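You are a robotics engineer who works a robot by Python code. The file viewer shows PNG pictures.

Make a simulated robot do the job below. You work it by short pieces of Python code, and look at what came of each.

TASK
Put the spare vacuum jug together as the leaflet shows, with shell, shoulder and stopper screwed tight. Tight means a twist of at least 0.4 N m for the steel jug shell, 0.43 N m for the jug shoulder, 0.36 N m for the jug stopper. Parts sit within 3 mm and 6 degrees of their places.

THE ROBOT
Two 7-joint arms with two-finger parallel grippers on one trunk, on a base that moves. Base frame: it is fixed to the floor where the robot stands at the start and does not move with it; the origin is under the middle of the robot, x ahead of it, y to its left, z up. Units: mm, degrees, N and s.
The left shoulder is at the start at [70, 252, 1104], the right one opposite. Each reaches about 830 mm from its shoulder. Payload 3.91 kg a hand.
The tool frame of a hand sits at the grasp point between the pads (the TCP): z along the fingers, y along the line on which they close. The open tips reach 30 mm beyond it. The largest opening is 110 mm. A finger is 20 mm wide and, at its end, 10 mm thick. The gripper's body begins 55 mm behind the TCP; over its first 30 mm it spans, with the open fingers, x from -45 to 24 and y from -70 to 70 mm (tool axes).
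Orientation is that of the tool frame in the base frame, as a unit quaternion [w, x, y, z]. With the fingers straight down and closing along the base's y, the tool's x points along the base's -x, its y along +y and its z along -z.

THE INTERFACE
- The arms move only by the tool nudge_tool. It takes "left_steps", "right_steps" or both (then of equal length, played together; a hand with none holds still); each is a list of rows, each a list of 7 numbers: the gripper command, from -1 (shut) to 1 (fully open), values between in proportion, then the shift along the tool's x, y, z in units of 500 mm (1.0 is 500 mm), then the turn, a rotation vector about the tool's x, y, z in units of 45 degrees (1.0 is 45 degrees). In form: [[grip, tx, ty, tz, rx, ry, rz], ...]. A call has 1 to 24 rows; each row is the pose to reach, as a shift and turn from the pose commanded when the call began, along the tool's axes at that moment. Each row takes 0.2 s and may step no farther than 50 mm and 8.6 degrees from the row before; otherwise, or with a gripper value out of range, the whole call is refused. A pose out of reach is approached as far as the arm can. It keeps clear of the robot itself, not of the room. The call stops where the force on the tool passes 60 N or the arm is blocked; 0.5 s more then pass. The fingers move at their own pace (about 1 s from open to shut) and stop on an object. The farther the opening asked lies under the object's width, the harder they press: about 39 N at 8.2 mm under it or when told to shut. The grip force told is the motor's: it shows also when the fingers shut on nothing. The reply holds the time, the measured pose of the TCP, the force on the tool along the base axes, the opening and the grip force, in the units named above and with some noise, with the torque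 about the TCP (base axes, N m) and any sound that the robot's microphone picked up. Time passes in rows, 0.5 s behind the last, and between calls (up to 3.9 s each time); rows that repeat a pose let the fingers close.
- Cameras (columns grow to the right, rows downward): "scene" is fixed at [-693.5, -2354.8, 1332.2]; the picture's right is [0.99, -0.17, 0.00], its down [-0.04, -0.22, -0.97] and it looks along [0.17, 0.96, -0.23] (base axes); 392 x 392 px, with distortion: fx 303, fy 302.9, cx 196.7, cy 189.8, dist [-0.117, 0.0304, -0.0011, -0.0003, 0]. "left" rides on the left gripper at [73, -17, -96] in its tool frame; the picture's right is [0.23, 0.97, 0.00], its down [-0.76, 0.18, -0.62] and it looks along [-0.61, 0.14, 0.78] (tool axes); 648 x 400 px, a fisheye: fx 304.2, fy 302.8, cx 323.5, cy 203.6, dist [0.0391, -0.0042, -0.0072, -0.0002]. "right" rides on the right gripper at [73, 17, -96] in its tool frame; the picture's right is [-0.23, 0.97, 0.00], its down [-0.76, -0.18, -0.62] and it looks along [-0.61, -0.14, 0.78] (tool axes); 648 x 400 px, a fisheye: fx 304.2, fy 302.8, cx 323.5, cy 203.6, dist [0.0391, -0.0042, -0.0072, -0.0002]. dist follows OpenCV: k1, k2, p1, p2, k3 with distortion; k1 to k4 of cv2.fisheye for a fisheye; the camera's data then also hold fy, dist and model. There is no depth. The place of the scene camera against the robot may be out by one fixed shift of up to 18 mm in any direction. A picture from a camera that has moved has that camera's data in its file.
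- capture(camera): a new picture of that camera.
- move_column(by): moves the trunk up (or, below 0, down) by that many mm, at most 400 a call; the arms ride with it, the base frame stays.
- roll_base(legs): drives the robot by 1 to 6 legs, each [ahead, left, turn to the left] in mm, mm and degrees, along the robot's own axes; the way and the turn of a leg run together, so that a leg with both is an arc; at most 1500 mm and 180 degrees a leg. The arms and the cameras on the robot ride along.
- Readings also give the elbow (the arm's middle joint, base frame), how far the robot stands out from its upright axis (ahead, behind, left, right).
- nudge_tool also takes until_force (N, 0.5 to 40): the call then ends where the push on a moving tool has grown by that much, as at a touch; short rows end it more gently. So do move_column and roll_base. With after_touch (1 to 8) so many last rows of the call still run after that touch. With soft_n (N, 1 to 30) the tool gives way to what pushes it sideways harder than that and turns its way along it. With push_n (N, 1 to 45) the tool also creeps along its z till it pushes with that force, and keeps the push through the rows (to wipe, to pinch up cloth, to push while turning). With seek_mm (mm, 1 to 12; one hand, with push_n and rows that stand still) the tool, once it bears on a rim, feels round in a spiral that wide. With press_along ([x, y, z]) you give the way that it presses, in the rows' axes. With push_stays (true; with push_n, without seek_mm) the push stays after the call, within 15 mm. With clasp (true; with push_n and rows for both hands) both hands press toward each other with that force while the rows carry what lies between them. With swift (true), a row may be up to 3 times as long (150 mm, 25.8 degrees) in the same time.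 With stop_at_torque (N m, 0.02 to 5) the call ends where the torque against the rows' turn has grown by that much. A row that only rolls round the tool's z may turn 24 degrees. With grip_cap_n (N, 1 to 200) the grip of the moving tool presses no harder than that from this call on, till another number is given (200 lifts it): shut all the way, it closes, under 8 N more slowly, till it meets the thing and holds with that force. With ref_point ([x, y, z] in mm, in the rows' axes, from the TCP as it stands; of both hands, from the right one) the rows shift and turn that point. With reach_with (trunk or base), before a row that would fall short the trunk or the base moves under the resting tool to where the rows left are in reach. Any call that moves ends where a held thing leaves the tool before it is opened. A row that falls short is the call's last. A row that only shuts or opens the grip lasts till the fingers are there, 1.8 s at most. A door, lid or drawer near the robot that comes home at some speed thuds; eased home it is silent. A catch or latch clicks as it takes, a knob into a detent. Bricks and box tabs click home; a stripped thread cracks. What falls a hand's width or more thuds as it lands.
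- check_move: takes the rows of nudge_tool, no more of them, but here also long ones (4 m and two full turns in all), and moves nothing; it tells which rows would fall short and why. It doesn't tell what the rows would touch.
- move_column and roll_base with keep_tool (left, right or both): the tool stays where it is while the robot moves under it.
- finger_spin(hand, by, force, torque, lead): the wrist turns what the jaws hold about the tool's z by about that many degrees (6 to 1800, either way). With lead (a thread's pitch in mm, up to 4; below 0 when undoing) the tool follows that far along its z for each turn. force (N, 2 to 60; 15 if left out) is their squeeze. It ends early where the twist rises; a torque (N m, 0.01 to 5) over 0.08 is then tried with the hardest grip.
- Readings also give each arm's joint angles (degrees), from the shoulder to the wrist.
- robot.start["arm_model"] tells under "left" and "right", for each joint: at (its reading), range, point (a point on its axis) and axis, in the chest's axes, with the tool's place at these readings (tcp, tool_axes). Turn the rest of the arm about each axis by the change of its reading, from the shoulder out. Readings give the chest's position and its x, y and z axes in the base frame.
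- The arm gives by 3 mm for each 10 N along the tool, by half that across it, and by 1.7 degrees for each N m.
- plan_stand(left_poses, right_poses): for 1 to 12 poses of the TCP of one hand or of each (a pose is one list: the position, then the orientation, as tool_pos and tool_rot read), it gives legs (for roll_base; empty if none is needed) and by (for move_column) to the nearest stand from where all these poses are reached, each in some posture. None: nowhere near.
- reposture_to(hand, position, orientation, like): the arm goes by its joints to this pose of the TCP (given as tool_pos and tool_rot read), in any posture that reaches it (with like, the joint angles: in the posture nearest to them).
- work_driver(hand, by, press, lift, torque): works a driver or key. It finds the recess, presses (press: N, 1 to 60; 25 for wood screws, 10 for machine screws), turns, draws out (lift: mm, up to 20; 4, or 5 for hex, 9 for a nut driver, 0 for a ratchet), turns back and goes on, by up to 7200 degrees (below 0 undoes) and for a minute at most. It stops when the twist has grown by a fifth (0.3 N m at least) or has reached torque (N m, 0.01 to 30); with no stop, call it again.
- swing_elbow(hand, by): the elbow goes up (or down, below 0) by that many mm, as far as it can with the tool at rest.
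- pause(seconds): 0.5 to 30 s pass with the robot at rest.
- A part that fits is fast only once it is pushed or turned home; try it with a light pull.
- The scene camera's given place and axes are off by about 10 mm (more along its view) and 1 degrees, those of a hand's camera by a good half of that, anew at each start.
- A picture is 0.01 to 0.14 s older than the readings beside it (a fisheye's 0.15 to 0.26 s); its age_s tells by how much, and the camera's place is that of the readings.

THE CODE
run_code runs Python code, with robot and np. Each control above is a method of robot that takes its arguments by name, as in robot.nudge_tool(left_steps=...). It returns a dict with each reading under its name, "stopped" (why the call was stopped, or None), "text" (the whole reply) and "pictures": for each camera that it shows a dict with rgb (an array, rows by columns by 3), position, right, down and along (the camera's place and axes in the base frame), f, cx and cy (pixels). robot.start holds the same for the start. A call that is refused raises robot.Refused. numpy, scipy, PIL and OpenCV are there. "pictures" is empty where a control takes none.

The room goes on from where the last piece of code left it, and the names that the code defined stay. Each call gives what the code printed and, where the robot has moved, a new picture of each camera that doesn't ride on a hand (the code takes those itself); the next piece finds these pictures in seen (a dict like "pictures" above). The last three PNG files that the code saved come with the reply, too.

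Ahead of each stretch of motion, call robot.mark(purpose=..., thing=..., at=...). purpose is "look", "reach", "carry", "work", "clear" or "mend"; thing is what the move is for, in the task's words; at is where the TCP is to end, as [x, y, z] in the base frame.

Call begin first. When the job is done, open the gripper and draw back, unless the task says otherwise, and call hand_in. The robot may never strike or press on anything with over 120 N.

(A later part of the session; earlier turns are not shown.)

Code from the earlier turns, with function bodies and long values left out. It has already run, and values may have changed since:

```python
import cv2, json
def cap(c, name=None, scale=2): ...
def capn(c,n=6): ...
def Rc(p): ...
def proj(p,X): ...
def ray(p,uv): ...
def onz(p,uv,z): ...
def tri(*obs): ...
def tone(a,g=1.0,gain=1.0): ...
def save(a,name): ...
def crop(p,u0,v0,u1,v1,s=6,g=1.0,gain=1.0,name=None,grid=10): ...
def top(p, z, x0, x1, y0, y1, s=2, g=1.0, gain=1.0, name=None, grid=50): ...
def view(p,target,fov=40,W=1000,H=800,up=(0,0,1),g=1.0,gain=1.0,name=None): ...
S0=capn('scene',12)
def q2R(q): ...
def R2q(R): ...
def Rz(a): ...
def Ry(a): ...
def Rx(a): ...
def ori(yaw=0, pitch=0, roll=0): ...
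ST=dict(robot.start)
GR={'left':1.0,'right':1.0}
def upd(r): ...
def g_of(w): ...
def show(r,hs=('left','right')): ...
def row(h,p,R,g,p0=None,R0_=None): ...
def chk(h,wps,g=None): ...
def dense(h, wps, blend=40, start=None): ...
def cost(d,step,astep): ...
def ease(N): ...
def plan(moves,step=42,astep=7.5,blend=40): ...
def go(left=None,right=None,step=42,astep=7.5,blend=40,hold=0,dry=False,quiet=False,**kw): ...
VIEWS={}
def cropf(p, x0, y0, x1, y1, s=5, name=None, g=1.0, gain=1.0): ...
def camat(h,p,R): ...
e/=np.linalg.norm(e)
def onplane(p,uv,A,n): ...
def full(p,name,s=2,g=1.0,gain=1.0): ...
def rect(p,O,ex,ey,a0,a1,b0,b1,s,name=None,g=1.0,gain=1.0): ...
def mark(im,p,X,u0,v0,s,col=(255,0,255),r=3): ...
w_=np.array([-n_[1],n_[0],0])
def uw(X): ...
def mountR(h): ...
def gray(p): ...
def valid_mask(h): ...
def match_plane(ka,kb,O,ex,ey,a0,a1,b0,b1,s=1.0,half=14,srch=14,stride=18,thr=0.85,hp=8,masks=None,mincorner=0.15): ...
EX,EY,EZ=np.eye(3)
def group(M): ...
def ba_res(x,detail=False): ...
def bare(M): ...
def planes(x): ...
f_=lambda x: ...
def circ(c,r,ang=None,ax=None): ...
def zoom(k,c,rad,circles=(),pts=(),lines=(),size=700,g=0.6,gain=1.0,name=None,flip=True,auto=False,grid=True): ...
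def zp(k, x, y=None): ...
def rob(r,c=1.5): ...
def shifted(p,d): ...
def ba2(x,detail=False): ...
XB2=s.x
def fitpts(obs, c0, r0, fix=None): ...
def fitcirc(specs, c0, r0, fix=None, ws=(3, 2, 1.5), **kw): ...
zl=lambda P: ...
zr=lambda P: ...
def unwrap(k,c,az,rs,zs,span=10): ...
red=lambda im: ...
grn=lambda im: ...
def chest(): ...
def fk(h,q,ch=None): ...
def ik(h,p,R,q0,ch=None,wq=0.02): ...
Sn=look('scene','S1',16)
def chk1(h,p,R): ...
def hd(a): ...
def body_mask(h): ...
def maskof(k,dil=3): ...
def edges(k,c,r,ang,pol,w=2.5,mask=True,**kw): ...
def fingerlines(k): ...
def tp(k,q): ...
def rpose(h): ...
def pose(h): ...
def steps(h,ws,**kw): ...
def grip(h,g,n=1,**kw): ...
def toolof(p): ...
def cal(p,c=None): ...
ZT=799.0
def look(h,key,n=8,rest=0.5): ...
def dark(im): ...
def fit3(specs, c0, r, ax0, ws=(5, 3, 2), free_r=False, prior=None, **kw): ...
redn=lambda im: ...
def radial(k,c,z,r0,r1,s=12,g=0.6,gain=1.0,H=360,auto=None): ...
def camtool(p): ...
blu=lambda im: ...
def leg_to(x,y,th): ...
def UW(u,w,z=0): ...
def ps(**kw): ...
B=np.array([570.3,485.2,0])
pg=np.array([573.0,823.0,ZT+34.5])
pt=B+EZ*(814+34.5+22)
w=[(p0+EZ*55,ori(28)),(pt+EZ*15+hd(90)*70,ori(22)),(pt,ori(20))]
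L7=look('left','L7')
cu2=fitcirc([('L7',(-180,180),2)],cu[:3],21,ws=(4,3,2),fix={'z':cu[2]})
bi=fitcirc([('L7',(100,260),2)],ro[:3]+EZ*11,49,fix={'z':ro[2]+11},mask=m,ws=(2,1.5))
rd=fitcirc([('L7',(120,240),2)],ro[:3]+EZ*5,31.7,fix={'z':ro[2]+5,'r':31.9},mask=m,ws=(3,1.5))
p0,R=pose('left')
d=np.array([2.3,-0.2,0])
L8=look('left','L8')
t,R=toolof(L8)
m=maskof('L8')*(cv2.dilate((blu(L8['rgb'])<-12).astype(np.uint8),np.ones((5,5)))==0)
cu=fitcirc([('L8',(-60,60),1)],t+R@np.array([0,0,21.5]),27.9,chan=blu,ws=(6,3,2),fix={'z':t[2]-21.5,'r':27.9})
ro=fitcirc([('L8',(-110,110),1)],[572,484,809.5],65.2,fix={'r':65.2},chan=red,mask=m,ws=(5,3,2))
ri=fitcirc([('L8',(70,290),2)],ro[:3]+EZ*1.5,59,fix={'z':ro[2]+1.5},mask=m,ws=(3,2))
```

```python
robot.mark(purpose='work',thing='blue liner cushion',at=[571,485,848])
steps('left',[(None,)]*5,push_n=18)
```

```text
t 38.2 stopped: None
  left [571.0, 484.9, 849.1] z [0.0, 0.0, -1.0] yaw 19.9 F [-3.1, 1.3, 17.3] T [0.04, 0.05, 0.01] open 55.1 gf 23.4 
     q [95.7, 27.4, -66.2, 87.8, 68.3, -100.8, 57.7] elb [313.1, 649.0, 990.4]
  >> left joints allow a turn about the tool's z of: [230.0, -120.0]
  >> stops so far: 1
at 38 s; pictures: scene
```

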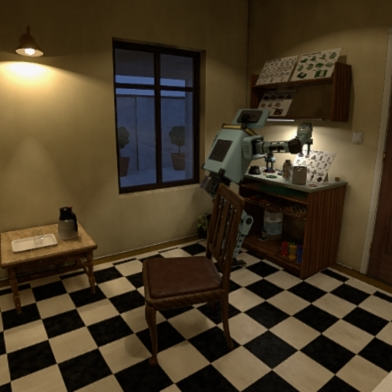

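```python
p0,R=pose('left')
park=UW(680,490,905)
robot.mark(purpose='clear',thing='blue liner cushion',at=park.tolist())
steps('left',[(p0+EZ*5,R,-1),(p0+EZ*5.5,R,g_of(66)),(p0+EZ*12,R,g_of(68)),(p0+EZ*35,R,g_of(68))],grip_cap_n=200)
L9=look('left','L9',rest=0)
SH=np.array([588.3,-95.4,0]); yawS=90
pr=SH-54*hd(yawS+90)+EZ*(943+30+25)
lw=[(p0+EZ*65+w_*70,ori(8,4),g_of(45)),(park,ori(-20,15),g_of(24))]
rw=[(pr+EZ*30,ori(70),g_of(35)),(pr,ori(yawS),g_of(28))]
go(left=lw,right=rw,dry=True)
robot.mark(purpose='reach',thing='steel jug shell',at=pr.tolist())
go(left=lw,right=rw)
R4=look('right','R4'); L10=look('left','L10',rest=0)
full(L9,'a.png',g=0.7,s=1.5); full(R4,'b.png',g=0.7); full(L10,'c.png',g=0.7)
```

```text
t 39.8 stopped: None
  left [570.0, 485.9, 872.4] z [0.0, 0.0, -1.0] yaw 19.9 F [0.2, -0.2, 0.4] T [-0.02, -0.03, -0.01] open 67.7 gf 0.1 
     q [97.5, 27.5, -64.7, 89.0, 69.9, -103.5, 58.4] elb [317.6, 652.4, 1003.5]
  >> left joints allow a turn about the tool's z of: [230.0, -120.0]
  >> stops so far: 1
11 rows: every row is in reach
t 42.4 stopped: None
  left [451.6, 707.1, 905.2] z [0.243, -0.095, -0.965] yaw -20.1 F [1.4, -0.1, 0.2] T [0.0, -0.01, 0.0] open 23.8 gf 0.1 
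     q [86.9, 71.1, -52.8, 106.1, 83.5, -83.5, -5.2] elb [104.4, 772.8, 1046.5]
  right [641.4, -95.4, 996.2] z [-0.006, 0.0, -1.0] yaw 89.9 F [-0.4, 0.2, -0.1] T [-0.02, 0.0, -0.01] open 28.8 gf 0.0 
     q [120.3, 72.7, -76.3, 104.7, 94.1, -104.1, -41.1] elb [425.4, -299.8, 1111.3]
  >> left joints allow a turn about the tool's z of: [160.0, -170.0]
  >> right joints allow a turn about the tool's z of: [210.0, -130.0]
  >> stops so far: 1
at 43 s; pictures: scene, a.png, b.png, c.png
```

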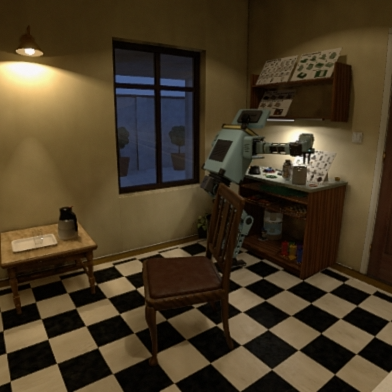

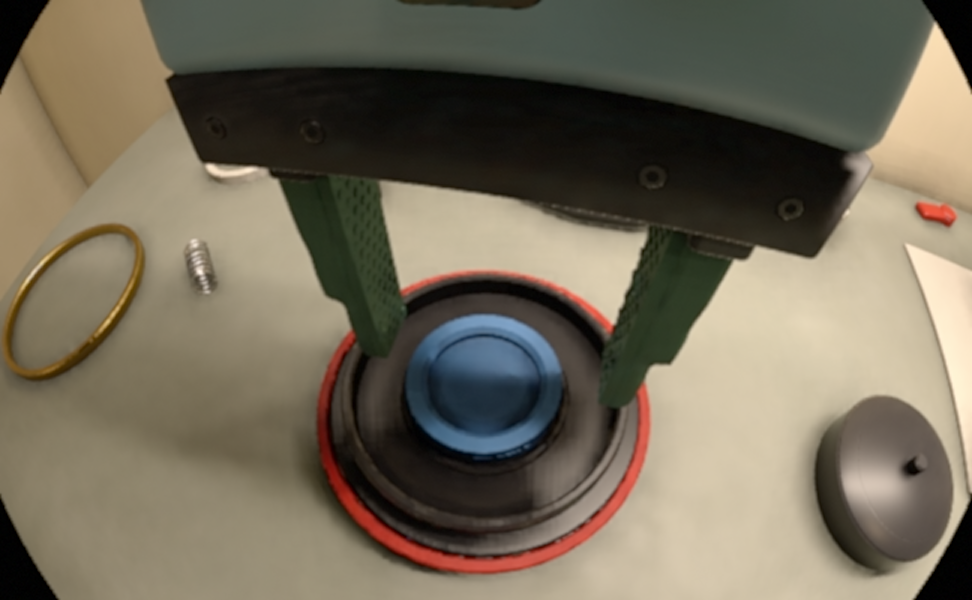

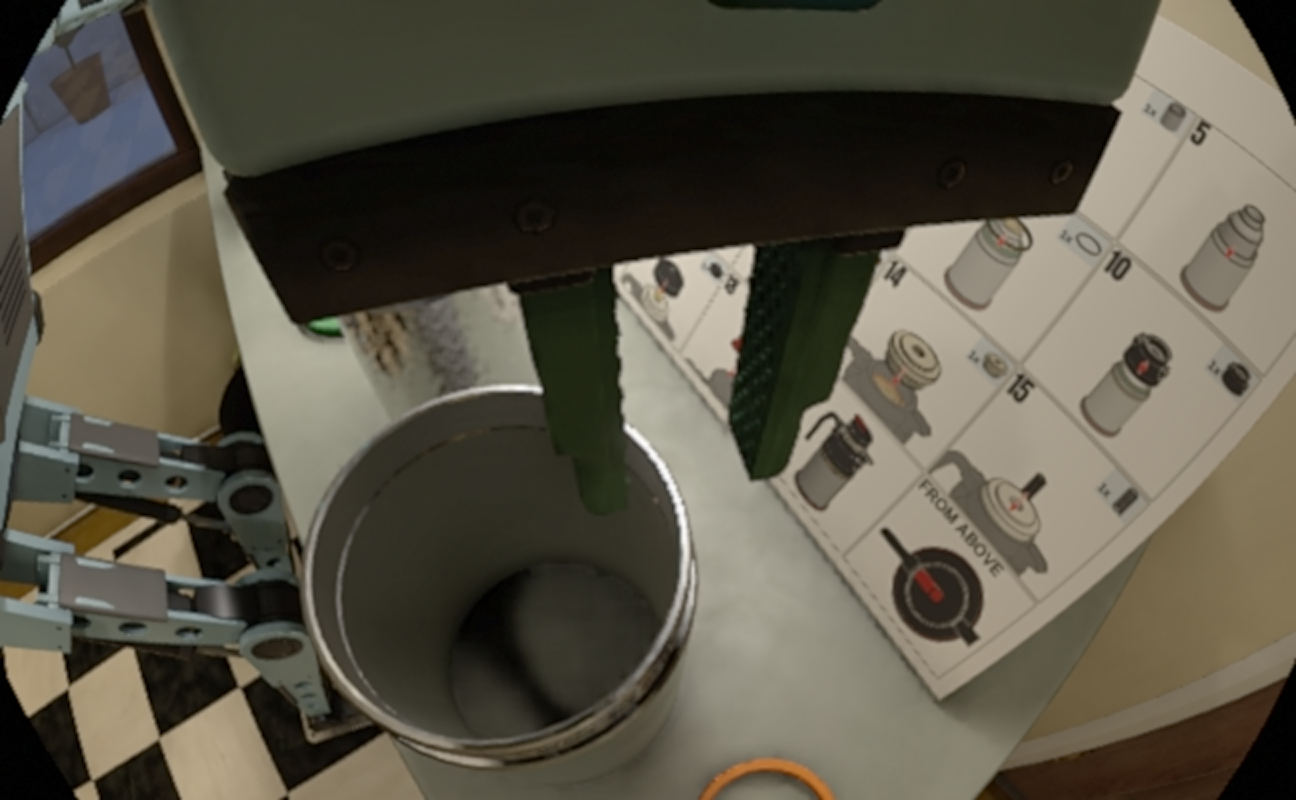

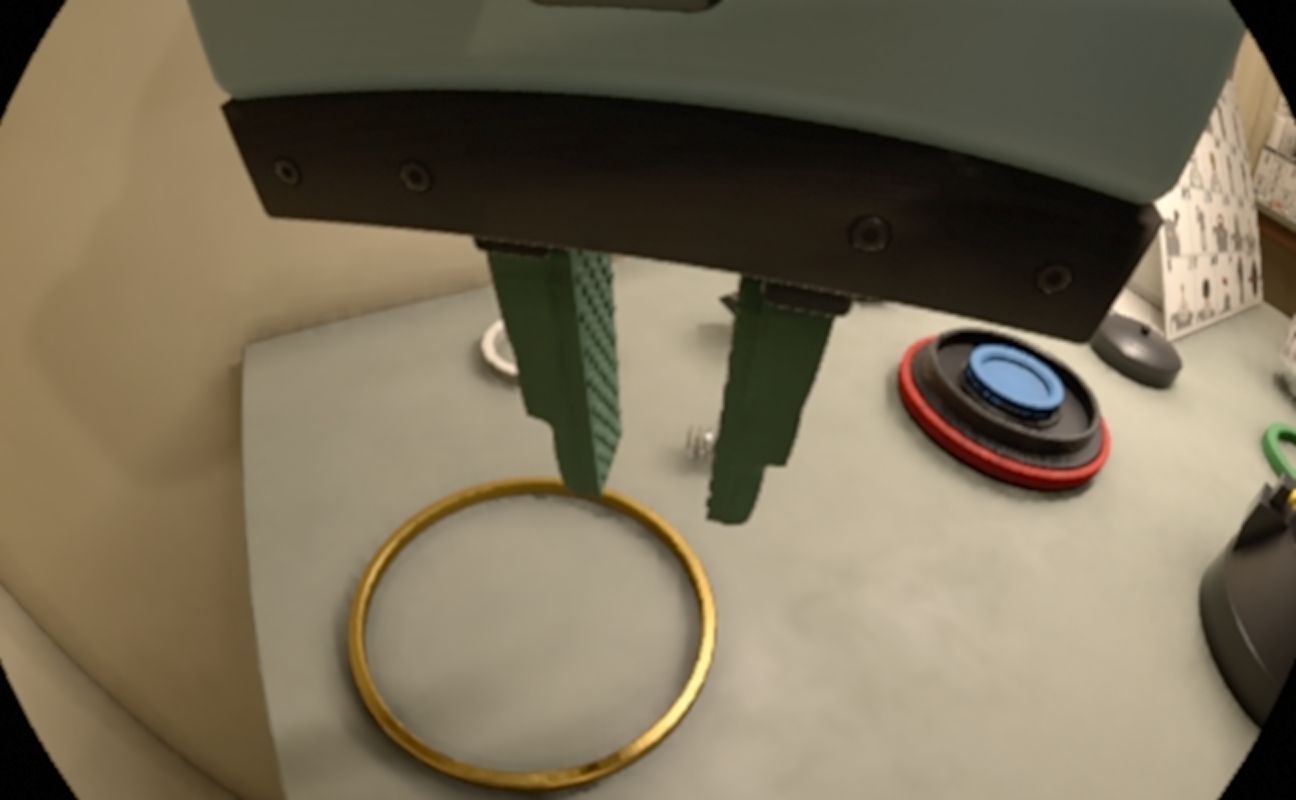

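```python
R4=look('right','R4',16,rest=0)
LO,LN=planes(XB2)['leaf']; le=e-LN*(e@LN); le/=np.linalg.norm(le); lu=np.cross(LN,le); lu*=np.sign(lu[2])
rect(cal('R4'),LO,le,lu,85,275,0,290,5,'a.png',g=0.7)
so=fitcirc([('R3',(-90,90),-1),('R4',(-80,60),-1)],[588.5,-95.3,943],55.3,ws=(4,3,2))
si=fitcirc([('R3',(-180,180),1),('R4',(-180,180),1)],[588.5,-95.3,943],52.5,ws=(4,3,2))
si4=fitcirc([('R4',(-180,180),1)],si[:3],si[3],fix={'z':si[2]},ws=(3,2))
zoom('R4',si[:3],75,size=1000,g=0.6,circles=[(g[:3],g[3]) for g in(so,si4)]+[((*si4[:2],922),58),((*si4[:2],ZT),58),((*si4[:2],ZT),53.4)],name='b.png');
go_=fitcirc([('L10',(-100,100),1),('L5',(-90,90),1),('L3',(-90,90),1)],[474,738,805],62,ws=(6,4,2),chan=lambda im:-(im[...,0]-im[...,2])/(im.sum(2)+30)*300)
zoom('L10',go_[:3],75,size=900,g=0.8,circles=[(go_[:3],go_[3])],name='c.png');
```

```text
circle [589.02 -95.16 944.71  54.46] res 0.11 n [57, 20]
circle [588.23 -95.22 944.01  52.8 ] res 0.26 n [120, 102]
circle [588.33 -95.1  944.01  52.62] res 0.2 n [102]
circle [470.4  740.66 799.81  64.78] res 1.06 n [55, 52, 49]
at 43 s; pictures: a.png, b.png, c.png
```

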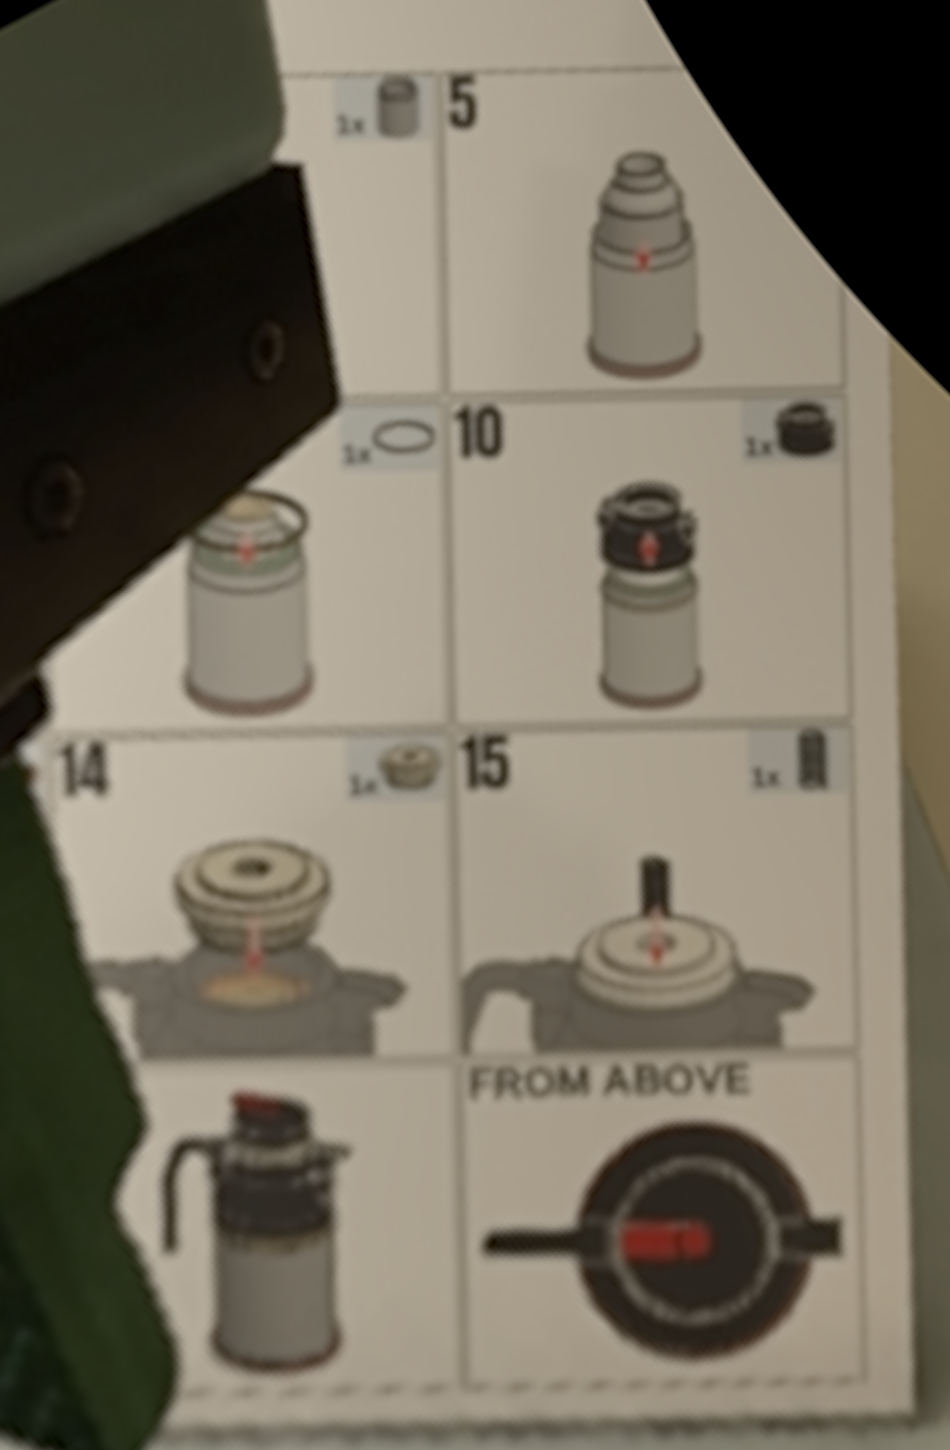

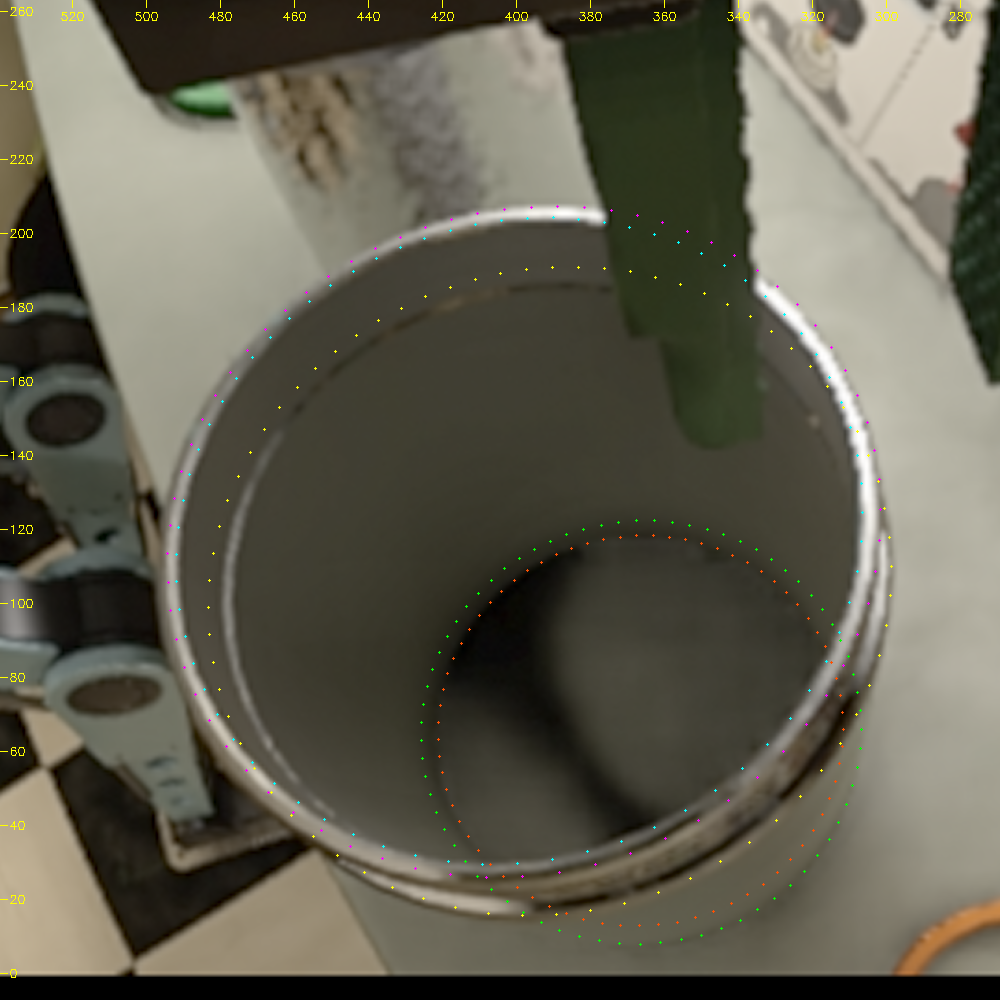

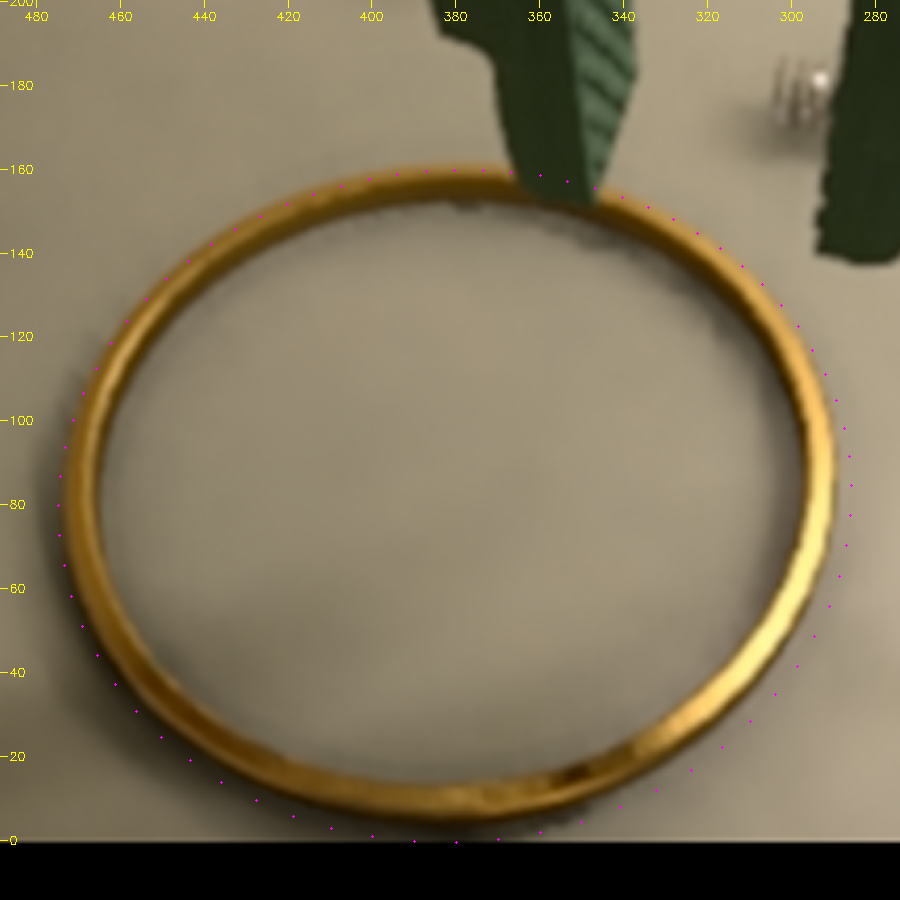

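```python
T=UW(122,215); leg=leg_to(T[0],T[1],32); print(leg)
robot.mark(purpose='reach',thing='steel jug shell',at=[641,-95,996])
r=upd(robot.roll_base(legs=[leg],keep_tool='both')); show(r); print(r['robot x, y, heading'],r['chest position'],r['stands out'])
R5=look('right','R5')
si=fitcirc([('R5',(-180,180),1)],si4[:3],52.65,fix={'z':944},ws=(8,5,3,2))
SH=np.array([si[0],si[1],0]); B=np.array([571.3,484.6,0])
def shellpose(c,zb,yaw): return np.array([c[0],c[1],zb+145+13.5])-53.5*hd(yaw+90),ori(yaw)
path=[shellpose(SH,ZT,90),shellpose(SH,ZT+45,95),shellpose(UW(425,-270),ZT+60,115),shellpose(UW(420,-100),ZT+65,145),shellpose(UW(590,40),ZT+70,185),shellpose(UW(690,170),ZT+70,215),shellpose(B,ZT+45,230)]
go(right=path,dry=True)
```

```text
[-15.372061343784228, 74.1395080288674, 15.7]
t 46.8 stopped: stopped in leg 1: the robot was blocked (base on something outside, left, 0.09 m up); the commanded pose is now the measured one
  left [453.7, 706.2, 905.1] z [0.241, -0.093, -0.966] yaw -20.2 F [-0.1, -0.4, -0.1] T [0.04, 0.03, 0.01] open 23.8 gf 0.0 
     q [91.1, 59.2, -55.5, 102.2, 79.2, -87.3, -3.4] elb [110.2, 780.7, 1028.9]
  right [640.3, -97.6, 997.2] z [-0.006, 0.0, -1.0] yaw 89.8 F [-0.4, 0.2, 0.2] T [0.0, 0.01, 0.01] open 28.8 gf 0.1 
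     q [118.3, 81.8, -74.6, 105.0, 93.9, -103.9, -45.4] elb [408.8, -283.3, 1110.7]
  >> stops so far: 2
  >> stopped in leg 1: the robot was blocked (base on something outside, left, 0.09 m up); the commanded pose is now the measured one
[69.1, 201.6, 20.6] [114.9, 224.0, 1115.5] [584.0, 301.0, 603.0, 642.0]
circle [588.64 -94.87 944.    53.02] res 0.2 n [102]
22 rows: right hand would fall short: row 21, 22 (row 21: the arm would meet the robot's body; short by 7.0 mm and 2.0 degrees; no clear posture reaches the last pose from here; it does with the base 100.0 mm ahead and 0.0 to the left; it does with the tool turned by [15.0, 1.0, 0.0] degrees about the base axes; with reach_with the robot looks for a place from which the rows are in reach)
at 47 s; pictures: scene
```

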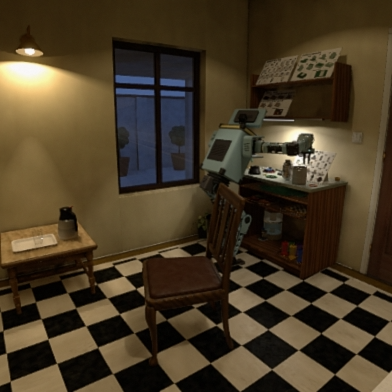

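```python
R5=look('right','R5',24,rest=0); S2=look('scene','S2',24,rest=0)
cropf(R5,0,120,230,400,s=4,name='a.png',g=0.5)
a=crop(S2,185,195,290,300,s=7,g=0.5); b=crop(Sn,185,195,290,300,s=7,g=0.5)
save(np.hstack([b,a]),'b.png')
top(cal('R5'),0,-400,700,-400,1100,s=0.9,g=0.5,name='c.png',grid=100);
```

```text
at 47 s; pictures: a.png, b.png, c.png
```

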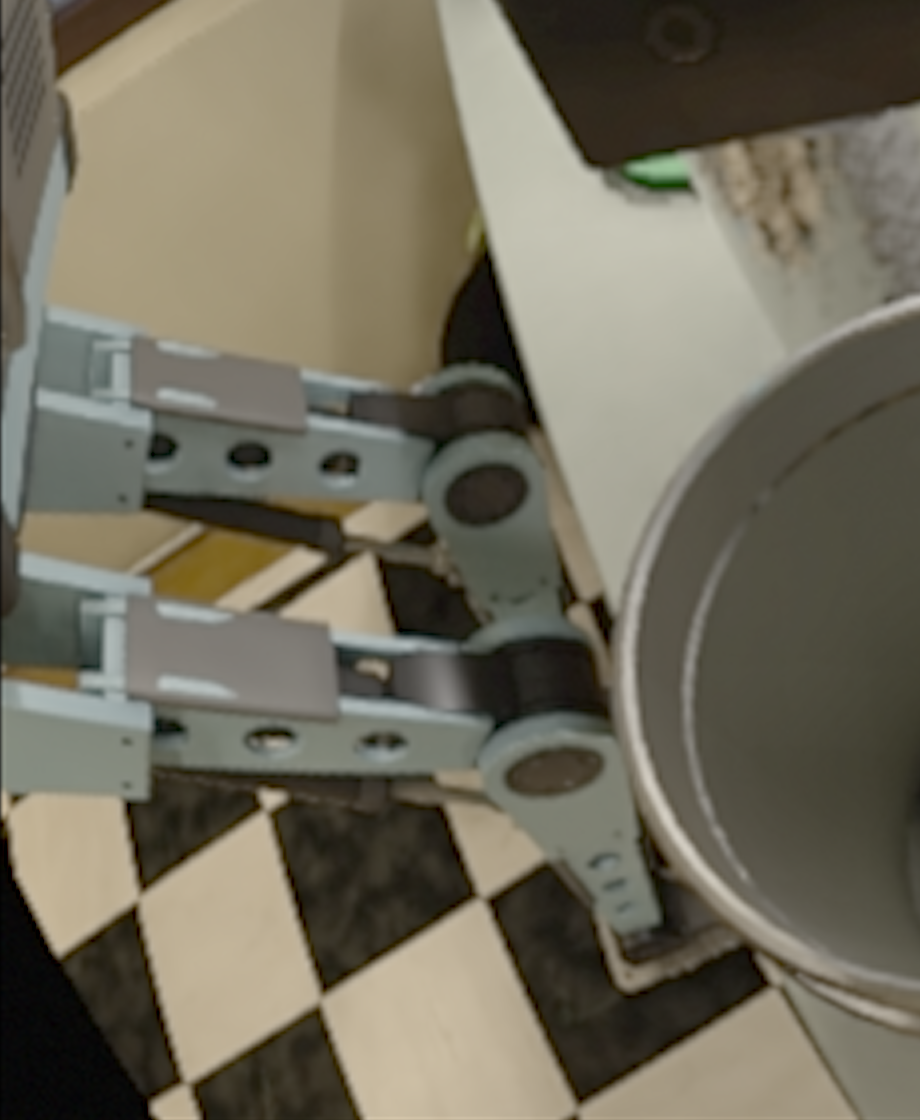

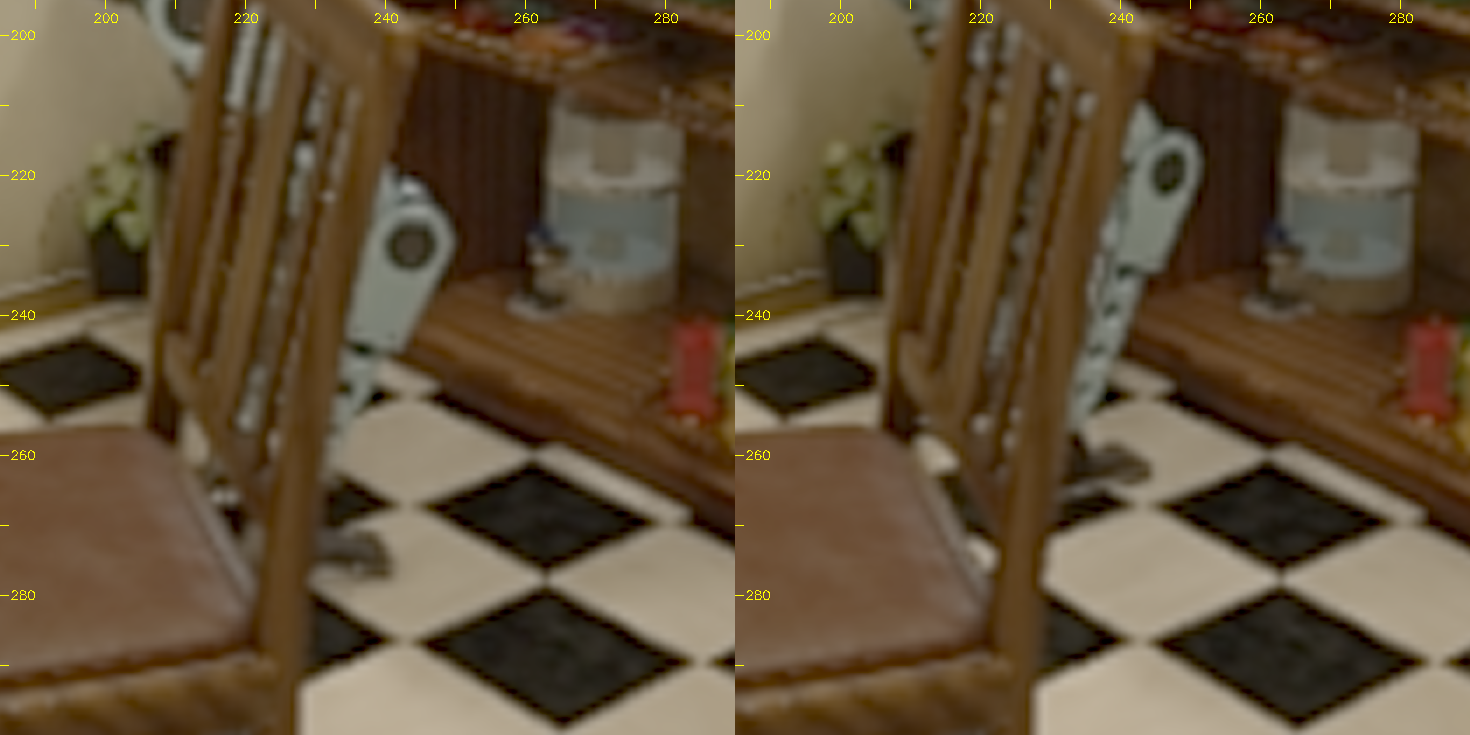

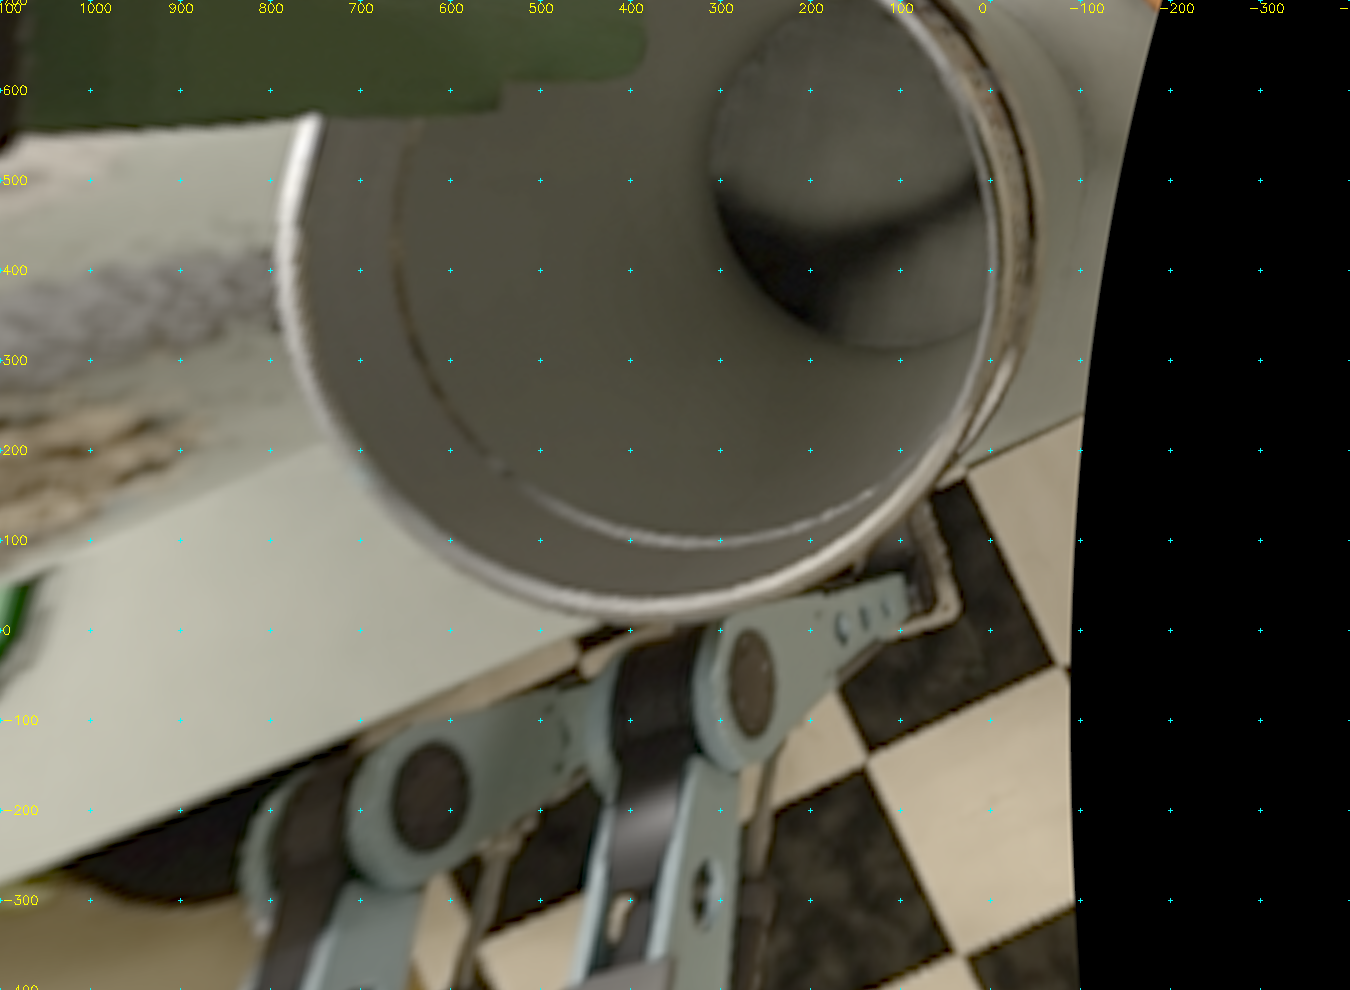

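```python
R5c=cal('R5')
def r5(x,y): return (648-x/4,400-(120+y/4))
print('dark edge',tri((R5c,r5(445,335)),(S2,(206.5,216))))
print('leaf',tri((R5c,r5(475,230)),(S2,(205,214))))
print('plant pot foot',onz(S2,(201,237),0), uw(onz(S2,(201,237),0)))
x0_,y0_,th=ST['robot x, y, heading']
cs_=[((x0_,y0_,z),r) for z in(0,90) for r in(300,)]
a=zoom(S2,[40,450,150],620,circles=cs_,size=900,g=0.5,flip=False,lines=[np.array([UW(415,-470),UW(415,600),UW(415,600,400)])])
b=zoom('R5',[30,500,100],520,circles=cs_,size=900,g=0.45,lines=[np.array([UW(415,-470),UW(415,600),UW(415,600,400)])])
save(np.hstack([a,b]),'a.png')
full(VIEWS['L2'],'b.png',g=0.5)
```

```text
dark edge (array([-59.96, 606.06, 323.65]), [24.6, 24.6])
leaf (array([-54.31, 746.65, 310.24]), [13.8, 13.8])
plant pot foot [-79.26 884.19   0.  ] [253.21 850.85   0.  ]
at 47 s; pictures: a.png, b.png
```

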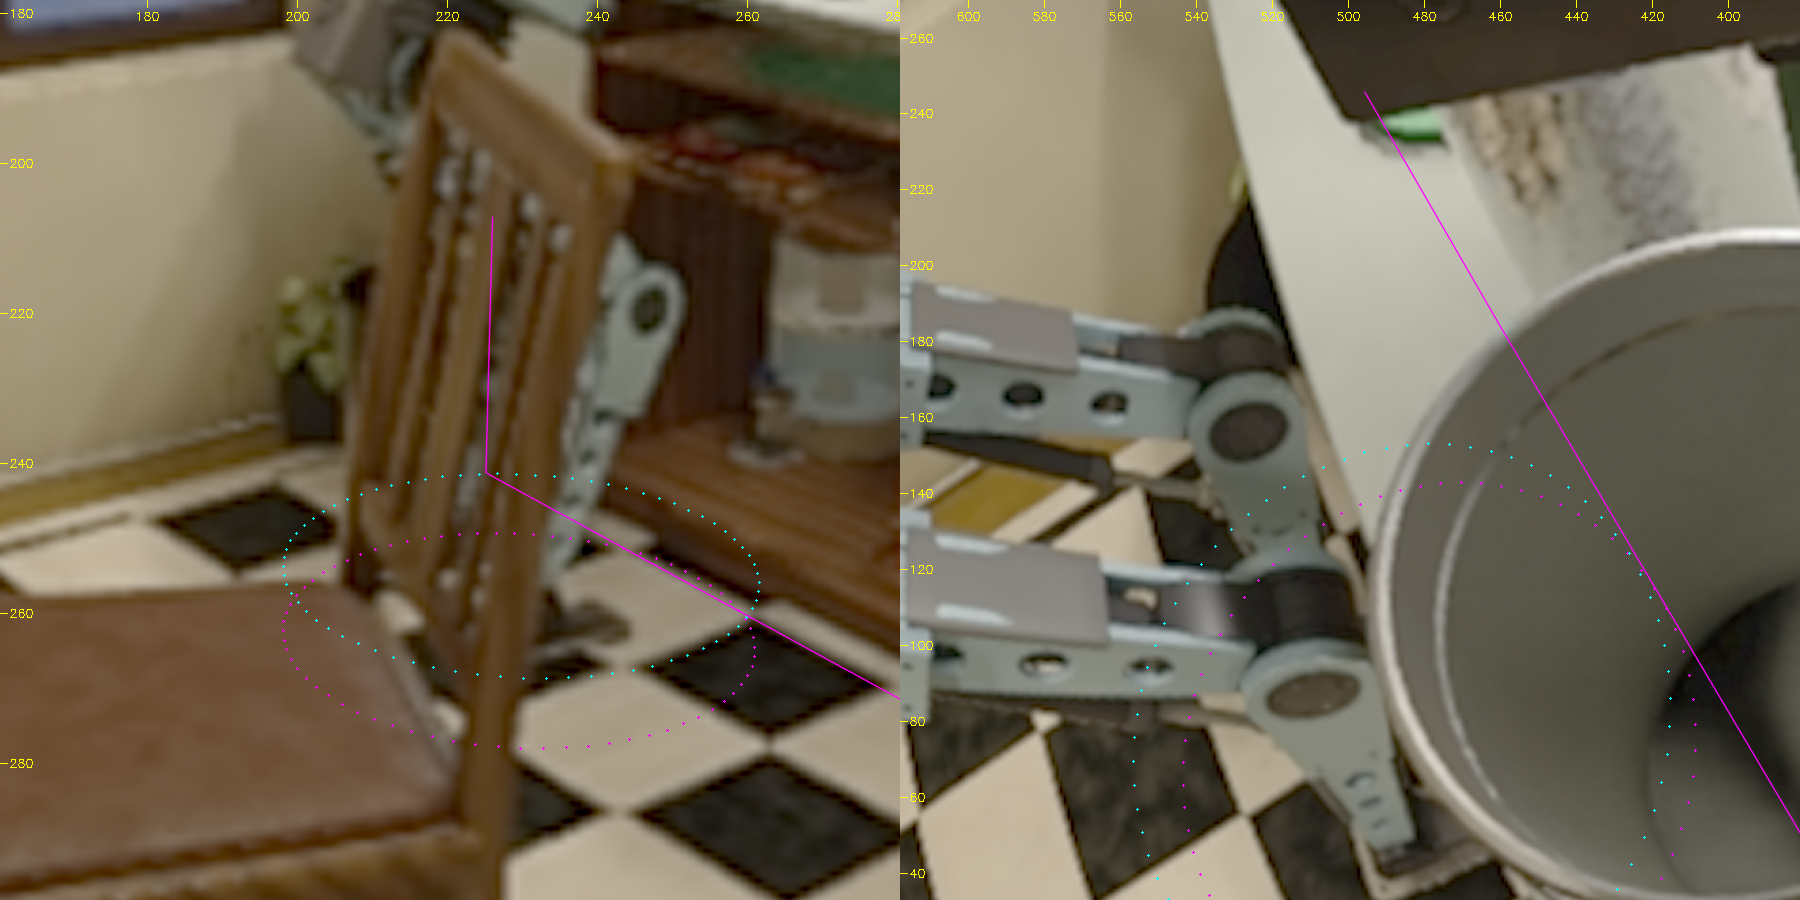

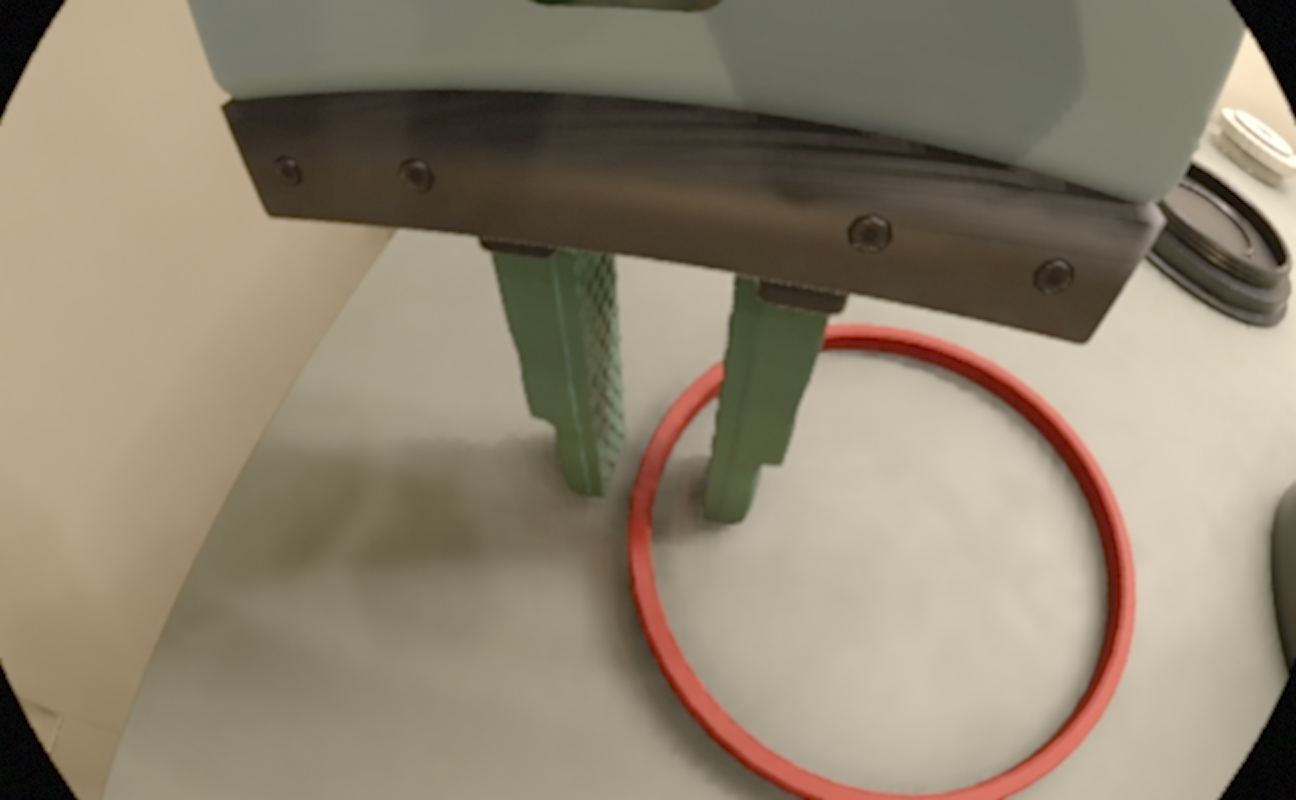

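```python
def chkrows(h,ws):
    r=robot.check_move(**{h+'_steps':[row(h,w[0],w[1],GR[h]) for w in ws]}); return r['text'].replace('\n',' | ')
pre=[shellpose(SH,ZT+45,90),shellpose(UW(425,-270),ZT+60,100),shellpose(UW(420,-100),ZT+65,110),shellpose(UW(590,40),ZT+70,120)]
for c in (B,UW(670,195)):
    for y0 in (120,150,180,210):
        ws=pre+[shellpose(c,ZT+45,y0),shellpose(c,820,y0)]+[shellpose(c,815,y) for y in range(y0-20,y0-341,-20)]
        print(c,y0,chkrows('right',ws)[:260])
```

```text
[571.3 484.6   0. ] 120 right hand would fall short: row 5, 6, 7, 8, 19, 20, 21, 22, 23 (row 5: the arm would meet the robot's body; short by 39.0 mm and 0.0 degrees; no clear posture reaches the last pose from here; it does with the base 100.0 mm ahead and 0.0 to the left; it does w
[571.3 484.6   0. ] 150 right hand would fall short: row 5, 6, 7, 8, 9, 10, 18, 20, 21, 22, 23 (row 5: the arm would meet the robot's body; short by 51.0 mm and 6.0 degrees; no clear posture reaches the last pose from here; it does with the base 100.0 mm ahead and 0.0 to the left; it
[571.3 484.6   0. ] 180 right hand would fall short: row 5, 6, 7, 8, 9, 10, 11, 22, 23 (row 5: the arm would meet the robot's body; short by 49.0 mm and 12.0 degrees; no clear posture reaches the last pose from here; it does with the base 100.0 mm ahead and 0.0 to the left; it does w
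[571.3 484.6   0. ] 210 right hand would fall short: row 5, 6, 7, 8, 9, 10, 11, 12, 21, 23 (row 5: the arm would meet the robot's body; short by 31.0 mm and 11.0 degrees; no clear posture reaches the last pose from here; it does with the base 100.0 mm ahead and 0.0 to the left; it do
[550.45 428.86   0.  ] 120 every row is in reach
[550.45 428.86   0.  ] 150 every row is in reach
[550.45 428.86   0.  ] 180 every row is in reach
[550.45 428.86   0.  ] 210 every row is in reach
at 47 s; pictures: scene
```

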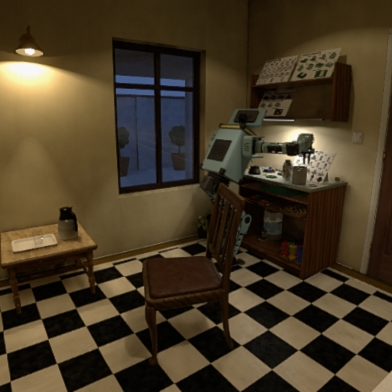

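```python
x0_,y0_,t0=ST['robot x, y, heading']
l1=[-15.,-50.,0.]; mid=np.array([x0_,y0_])+Rz(t0)[:2,:2]@np.array(l1[:2])
T=UW(120,-80); d=Rz(-t0)[:2,:2]@(T[:2]-mid); a=0-t0; v_=Rz(-a/2)[:2,:2]@d/np.sinc(a/360); l2=[float(v_[0]),float(v_[1]),float(a)]; print(T,l1,l2)
robot.mark(purpose='mend',thing='steel jug shell',at=[640,-97,997])
r=upd(robot.roll_base(legs=[l1,l2],keep_tool='both')); show(r); print(r['robot x, y, heading'],r['chest position'],r['stands out'])
R6=look('right','R6'); L11=look('left','L11',rest=0); S3=look('scene','S3',16,rest=0)
si=fitcirc([('R6',(-180,180),1)],si4[:3],52.65,fix={'z':944},ws=(8,5,3,2))
save(np.hstack([crop(S0,185,195,250,270,s=8,g=0.5),crop(S3,185,195,250,270,s=8,g=0.5)]),'a.png')
full(R6,'b.png',g=0.6)
```

```text
[141.07 -29.97   0.  ] [-15.0, -50.0, 0.0] [35.41608875701882, -189.8548431243581, -20.6]
t 53.4 stopped: None
  left [452.7, 706.5, 906.0] z [0.243, -0.094, -0.966] yaw -20.6 F [-0.1, 0.0, -0.1] T [0.02, 0.0, 0.02] open 23.8 gf 0.0 
     q [78.3, 106.6, -68.7, 77.1, 117.9, -65.8, -54.3] elb [163.2, 553.2, 1161.2]
  right [641.3, -96.5, 997.8] z [-0.007, -0.001, -1.0] yaw 89.7 F [0.0, -0.6, 0.5] T [0.01, 0.03, 0.0] open 28.8 gf 0.1 
     q [120.6, 22.1, -78.2, 95.2, 92.8, -102.2, -15.9] elb [528.7, -374.1, 1120.9]
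  >> stops so far: 2
[138.9, -26.7, 0.6] [192.3, -26.4, 1118.2] [559.0, 300.0, 805.0, 418.0]
circle [588.2  -95.27 944.    53.2 ] res 0.17 n [100]
at 54 s; pictures: scene, a.png, b.png
```

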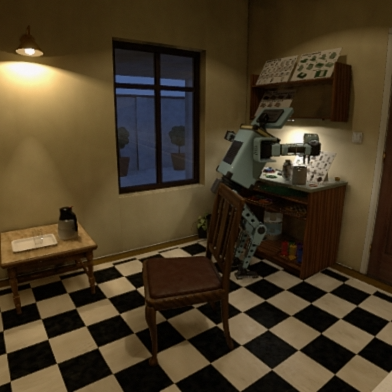

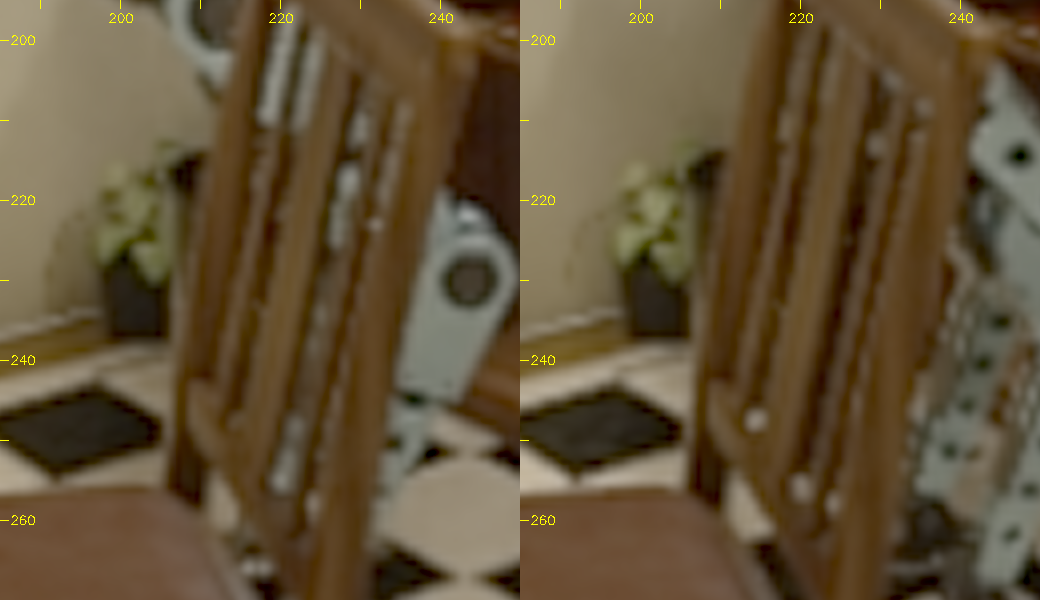

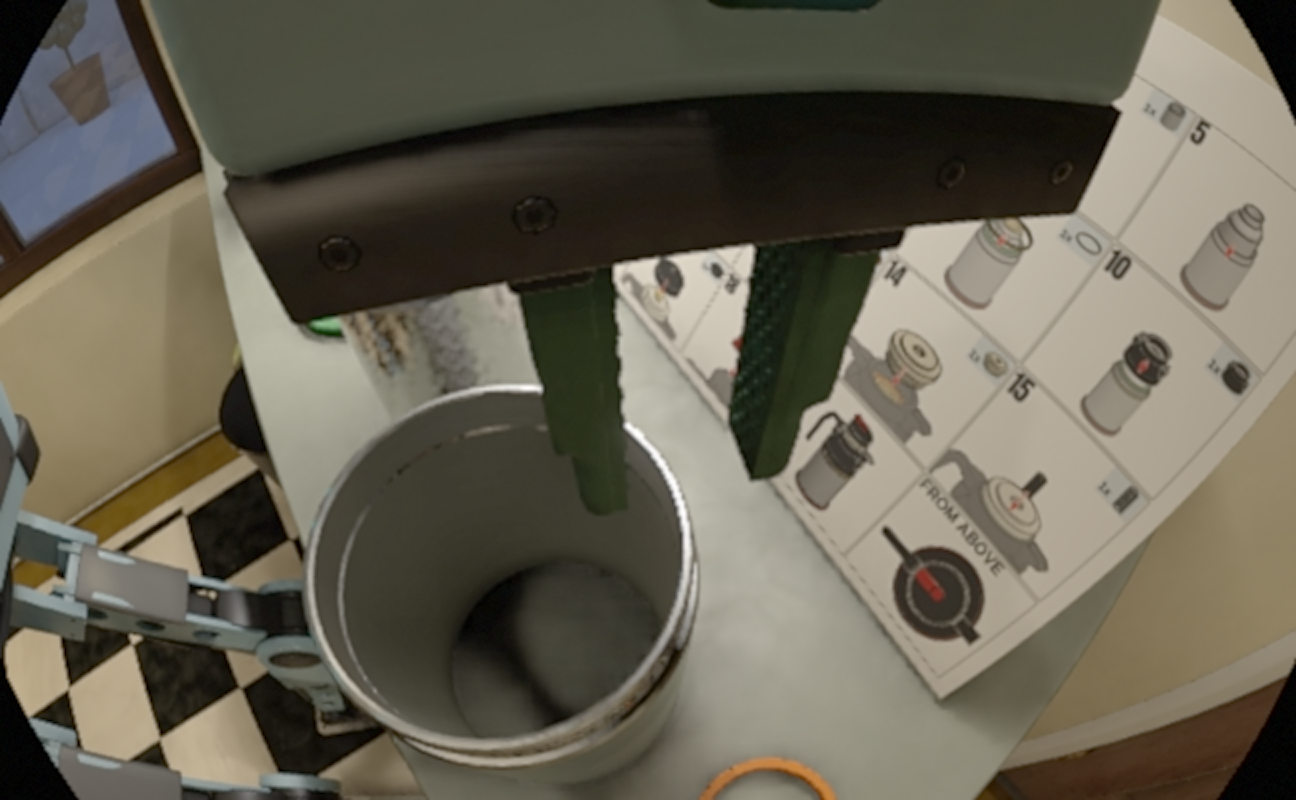

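```python
zoom('R3',[580,48,920],100,size=760); a=zp('R3',[(945,229),(823,380),(905,480),(1032,330),(860,275),(1000,430)]); b=zp('R3',[(1030,612),(1140,560),(1210,400),(1190,310),(1080,236),(950,592)])
zoom('R0',[580,48,880],110,size=760); c_=zp('R0',[(1060,408),(980,398),(1150,388),(1215,345)]); d_=zp('R0',[(1095,688),(1000,660),(1200,660),(1245,610)])
zoom('L0b',[580,48,900],130,size=760); e2=zp('L0b',[(312,260),(345,345),(400,425),(440,468)]); f2=zp('L0b',[(97,520),(130,620),(190,690),(250,711)])
print('body top',fitpts([('R3',b),('R0',c_),('L0b',e2)],[575,48,930],46))
print('bottom',fitpts([('R0',d_),('L0b',f2)],[575,48,810],46))
for z in(975,985,995): print(fitpts([('R3',a)],[575,48,z],27,fix={'z':z}))
```

```text
body top (array([562.91,  65.97, 931.8 ,  46.89]), 0.580051027761332)
bottom (array([561.3 ,  65.34, 820.79,  45.36]), 0.11488721222628229)
(array([562.53,  67.94, 975.  ,  28.44]), 0.19133028433095234)
(array([561.14,  58.88, 985.  ,  27.02]), 0.18412730132567745)
(array([559.75,  49.82, 995.  ,  25.6 ]), 0.17663430132918023)
at 54 s; pictures: none, as the robot has not moved
```

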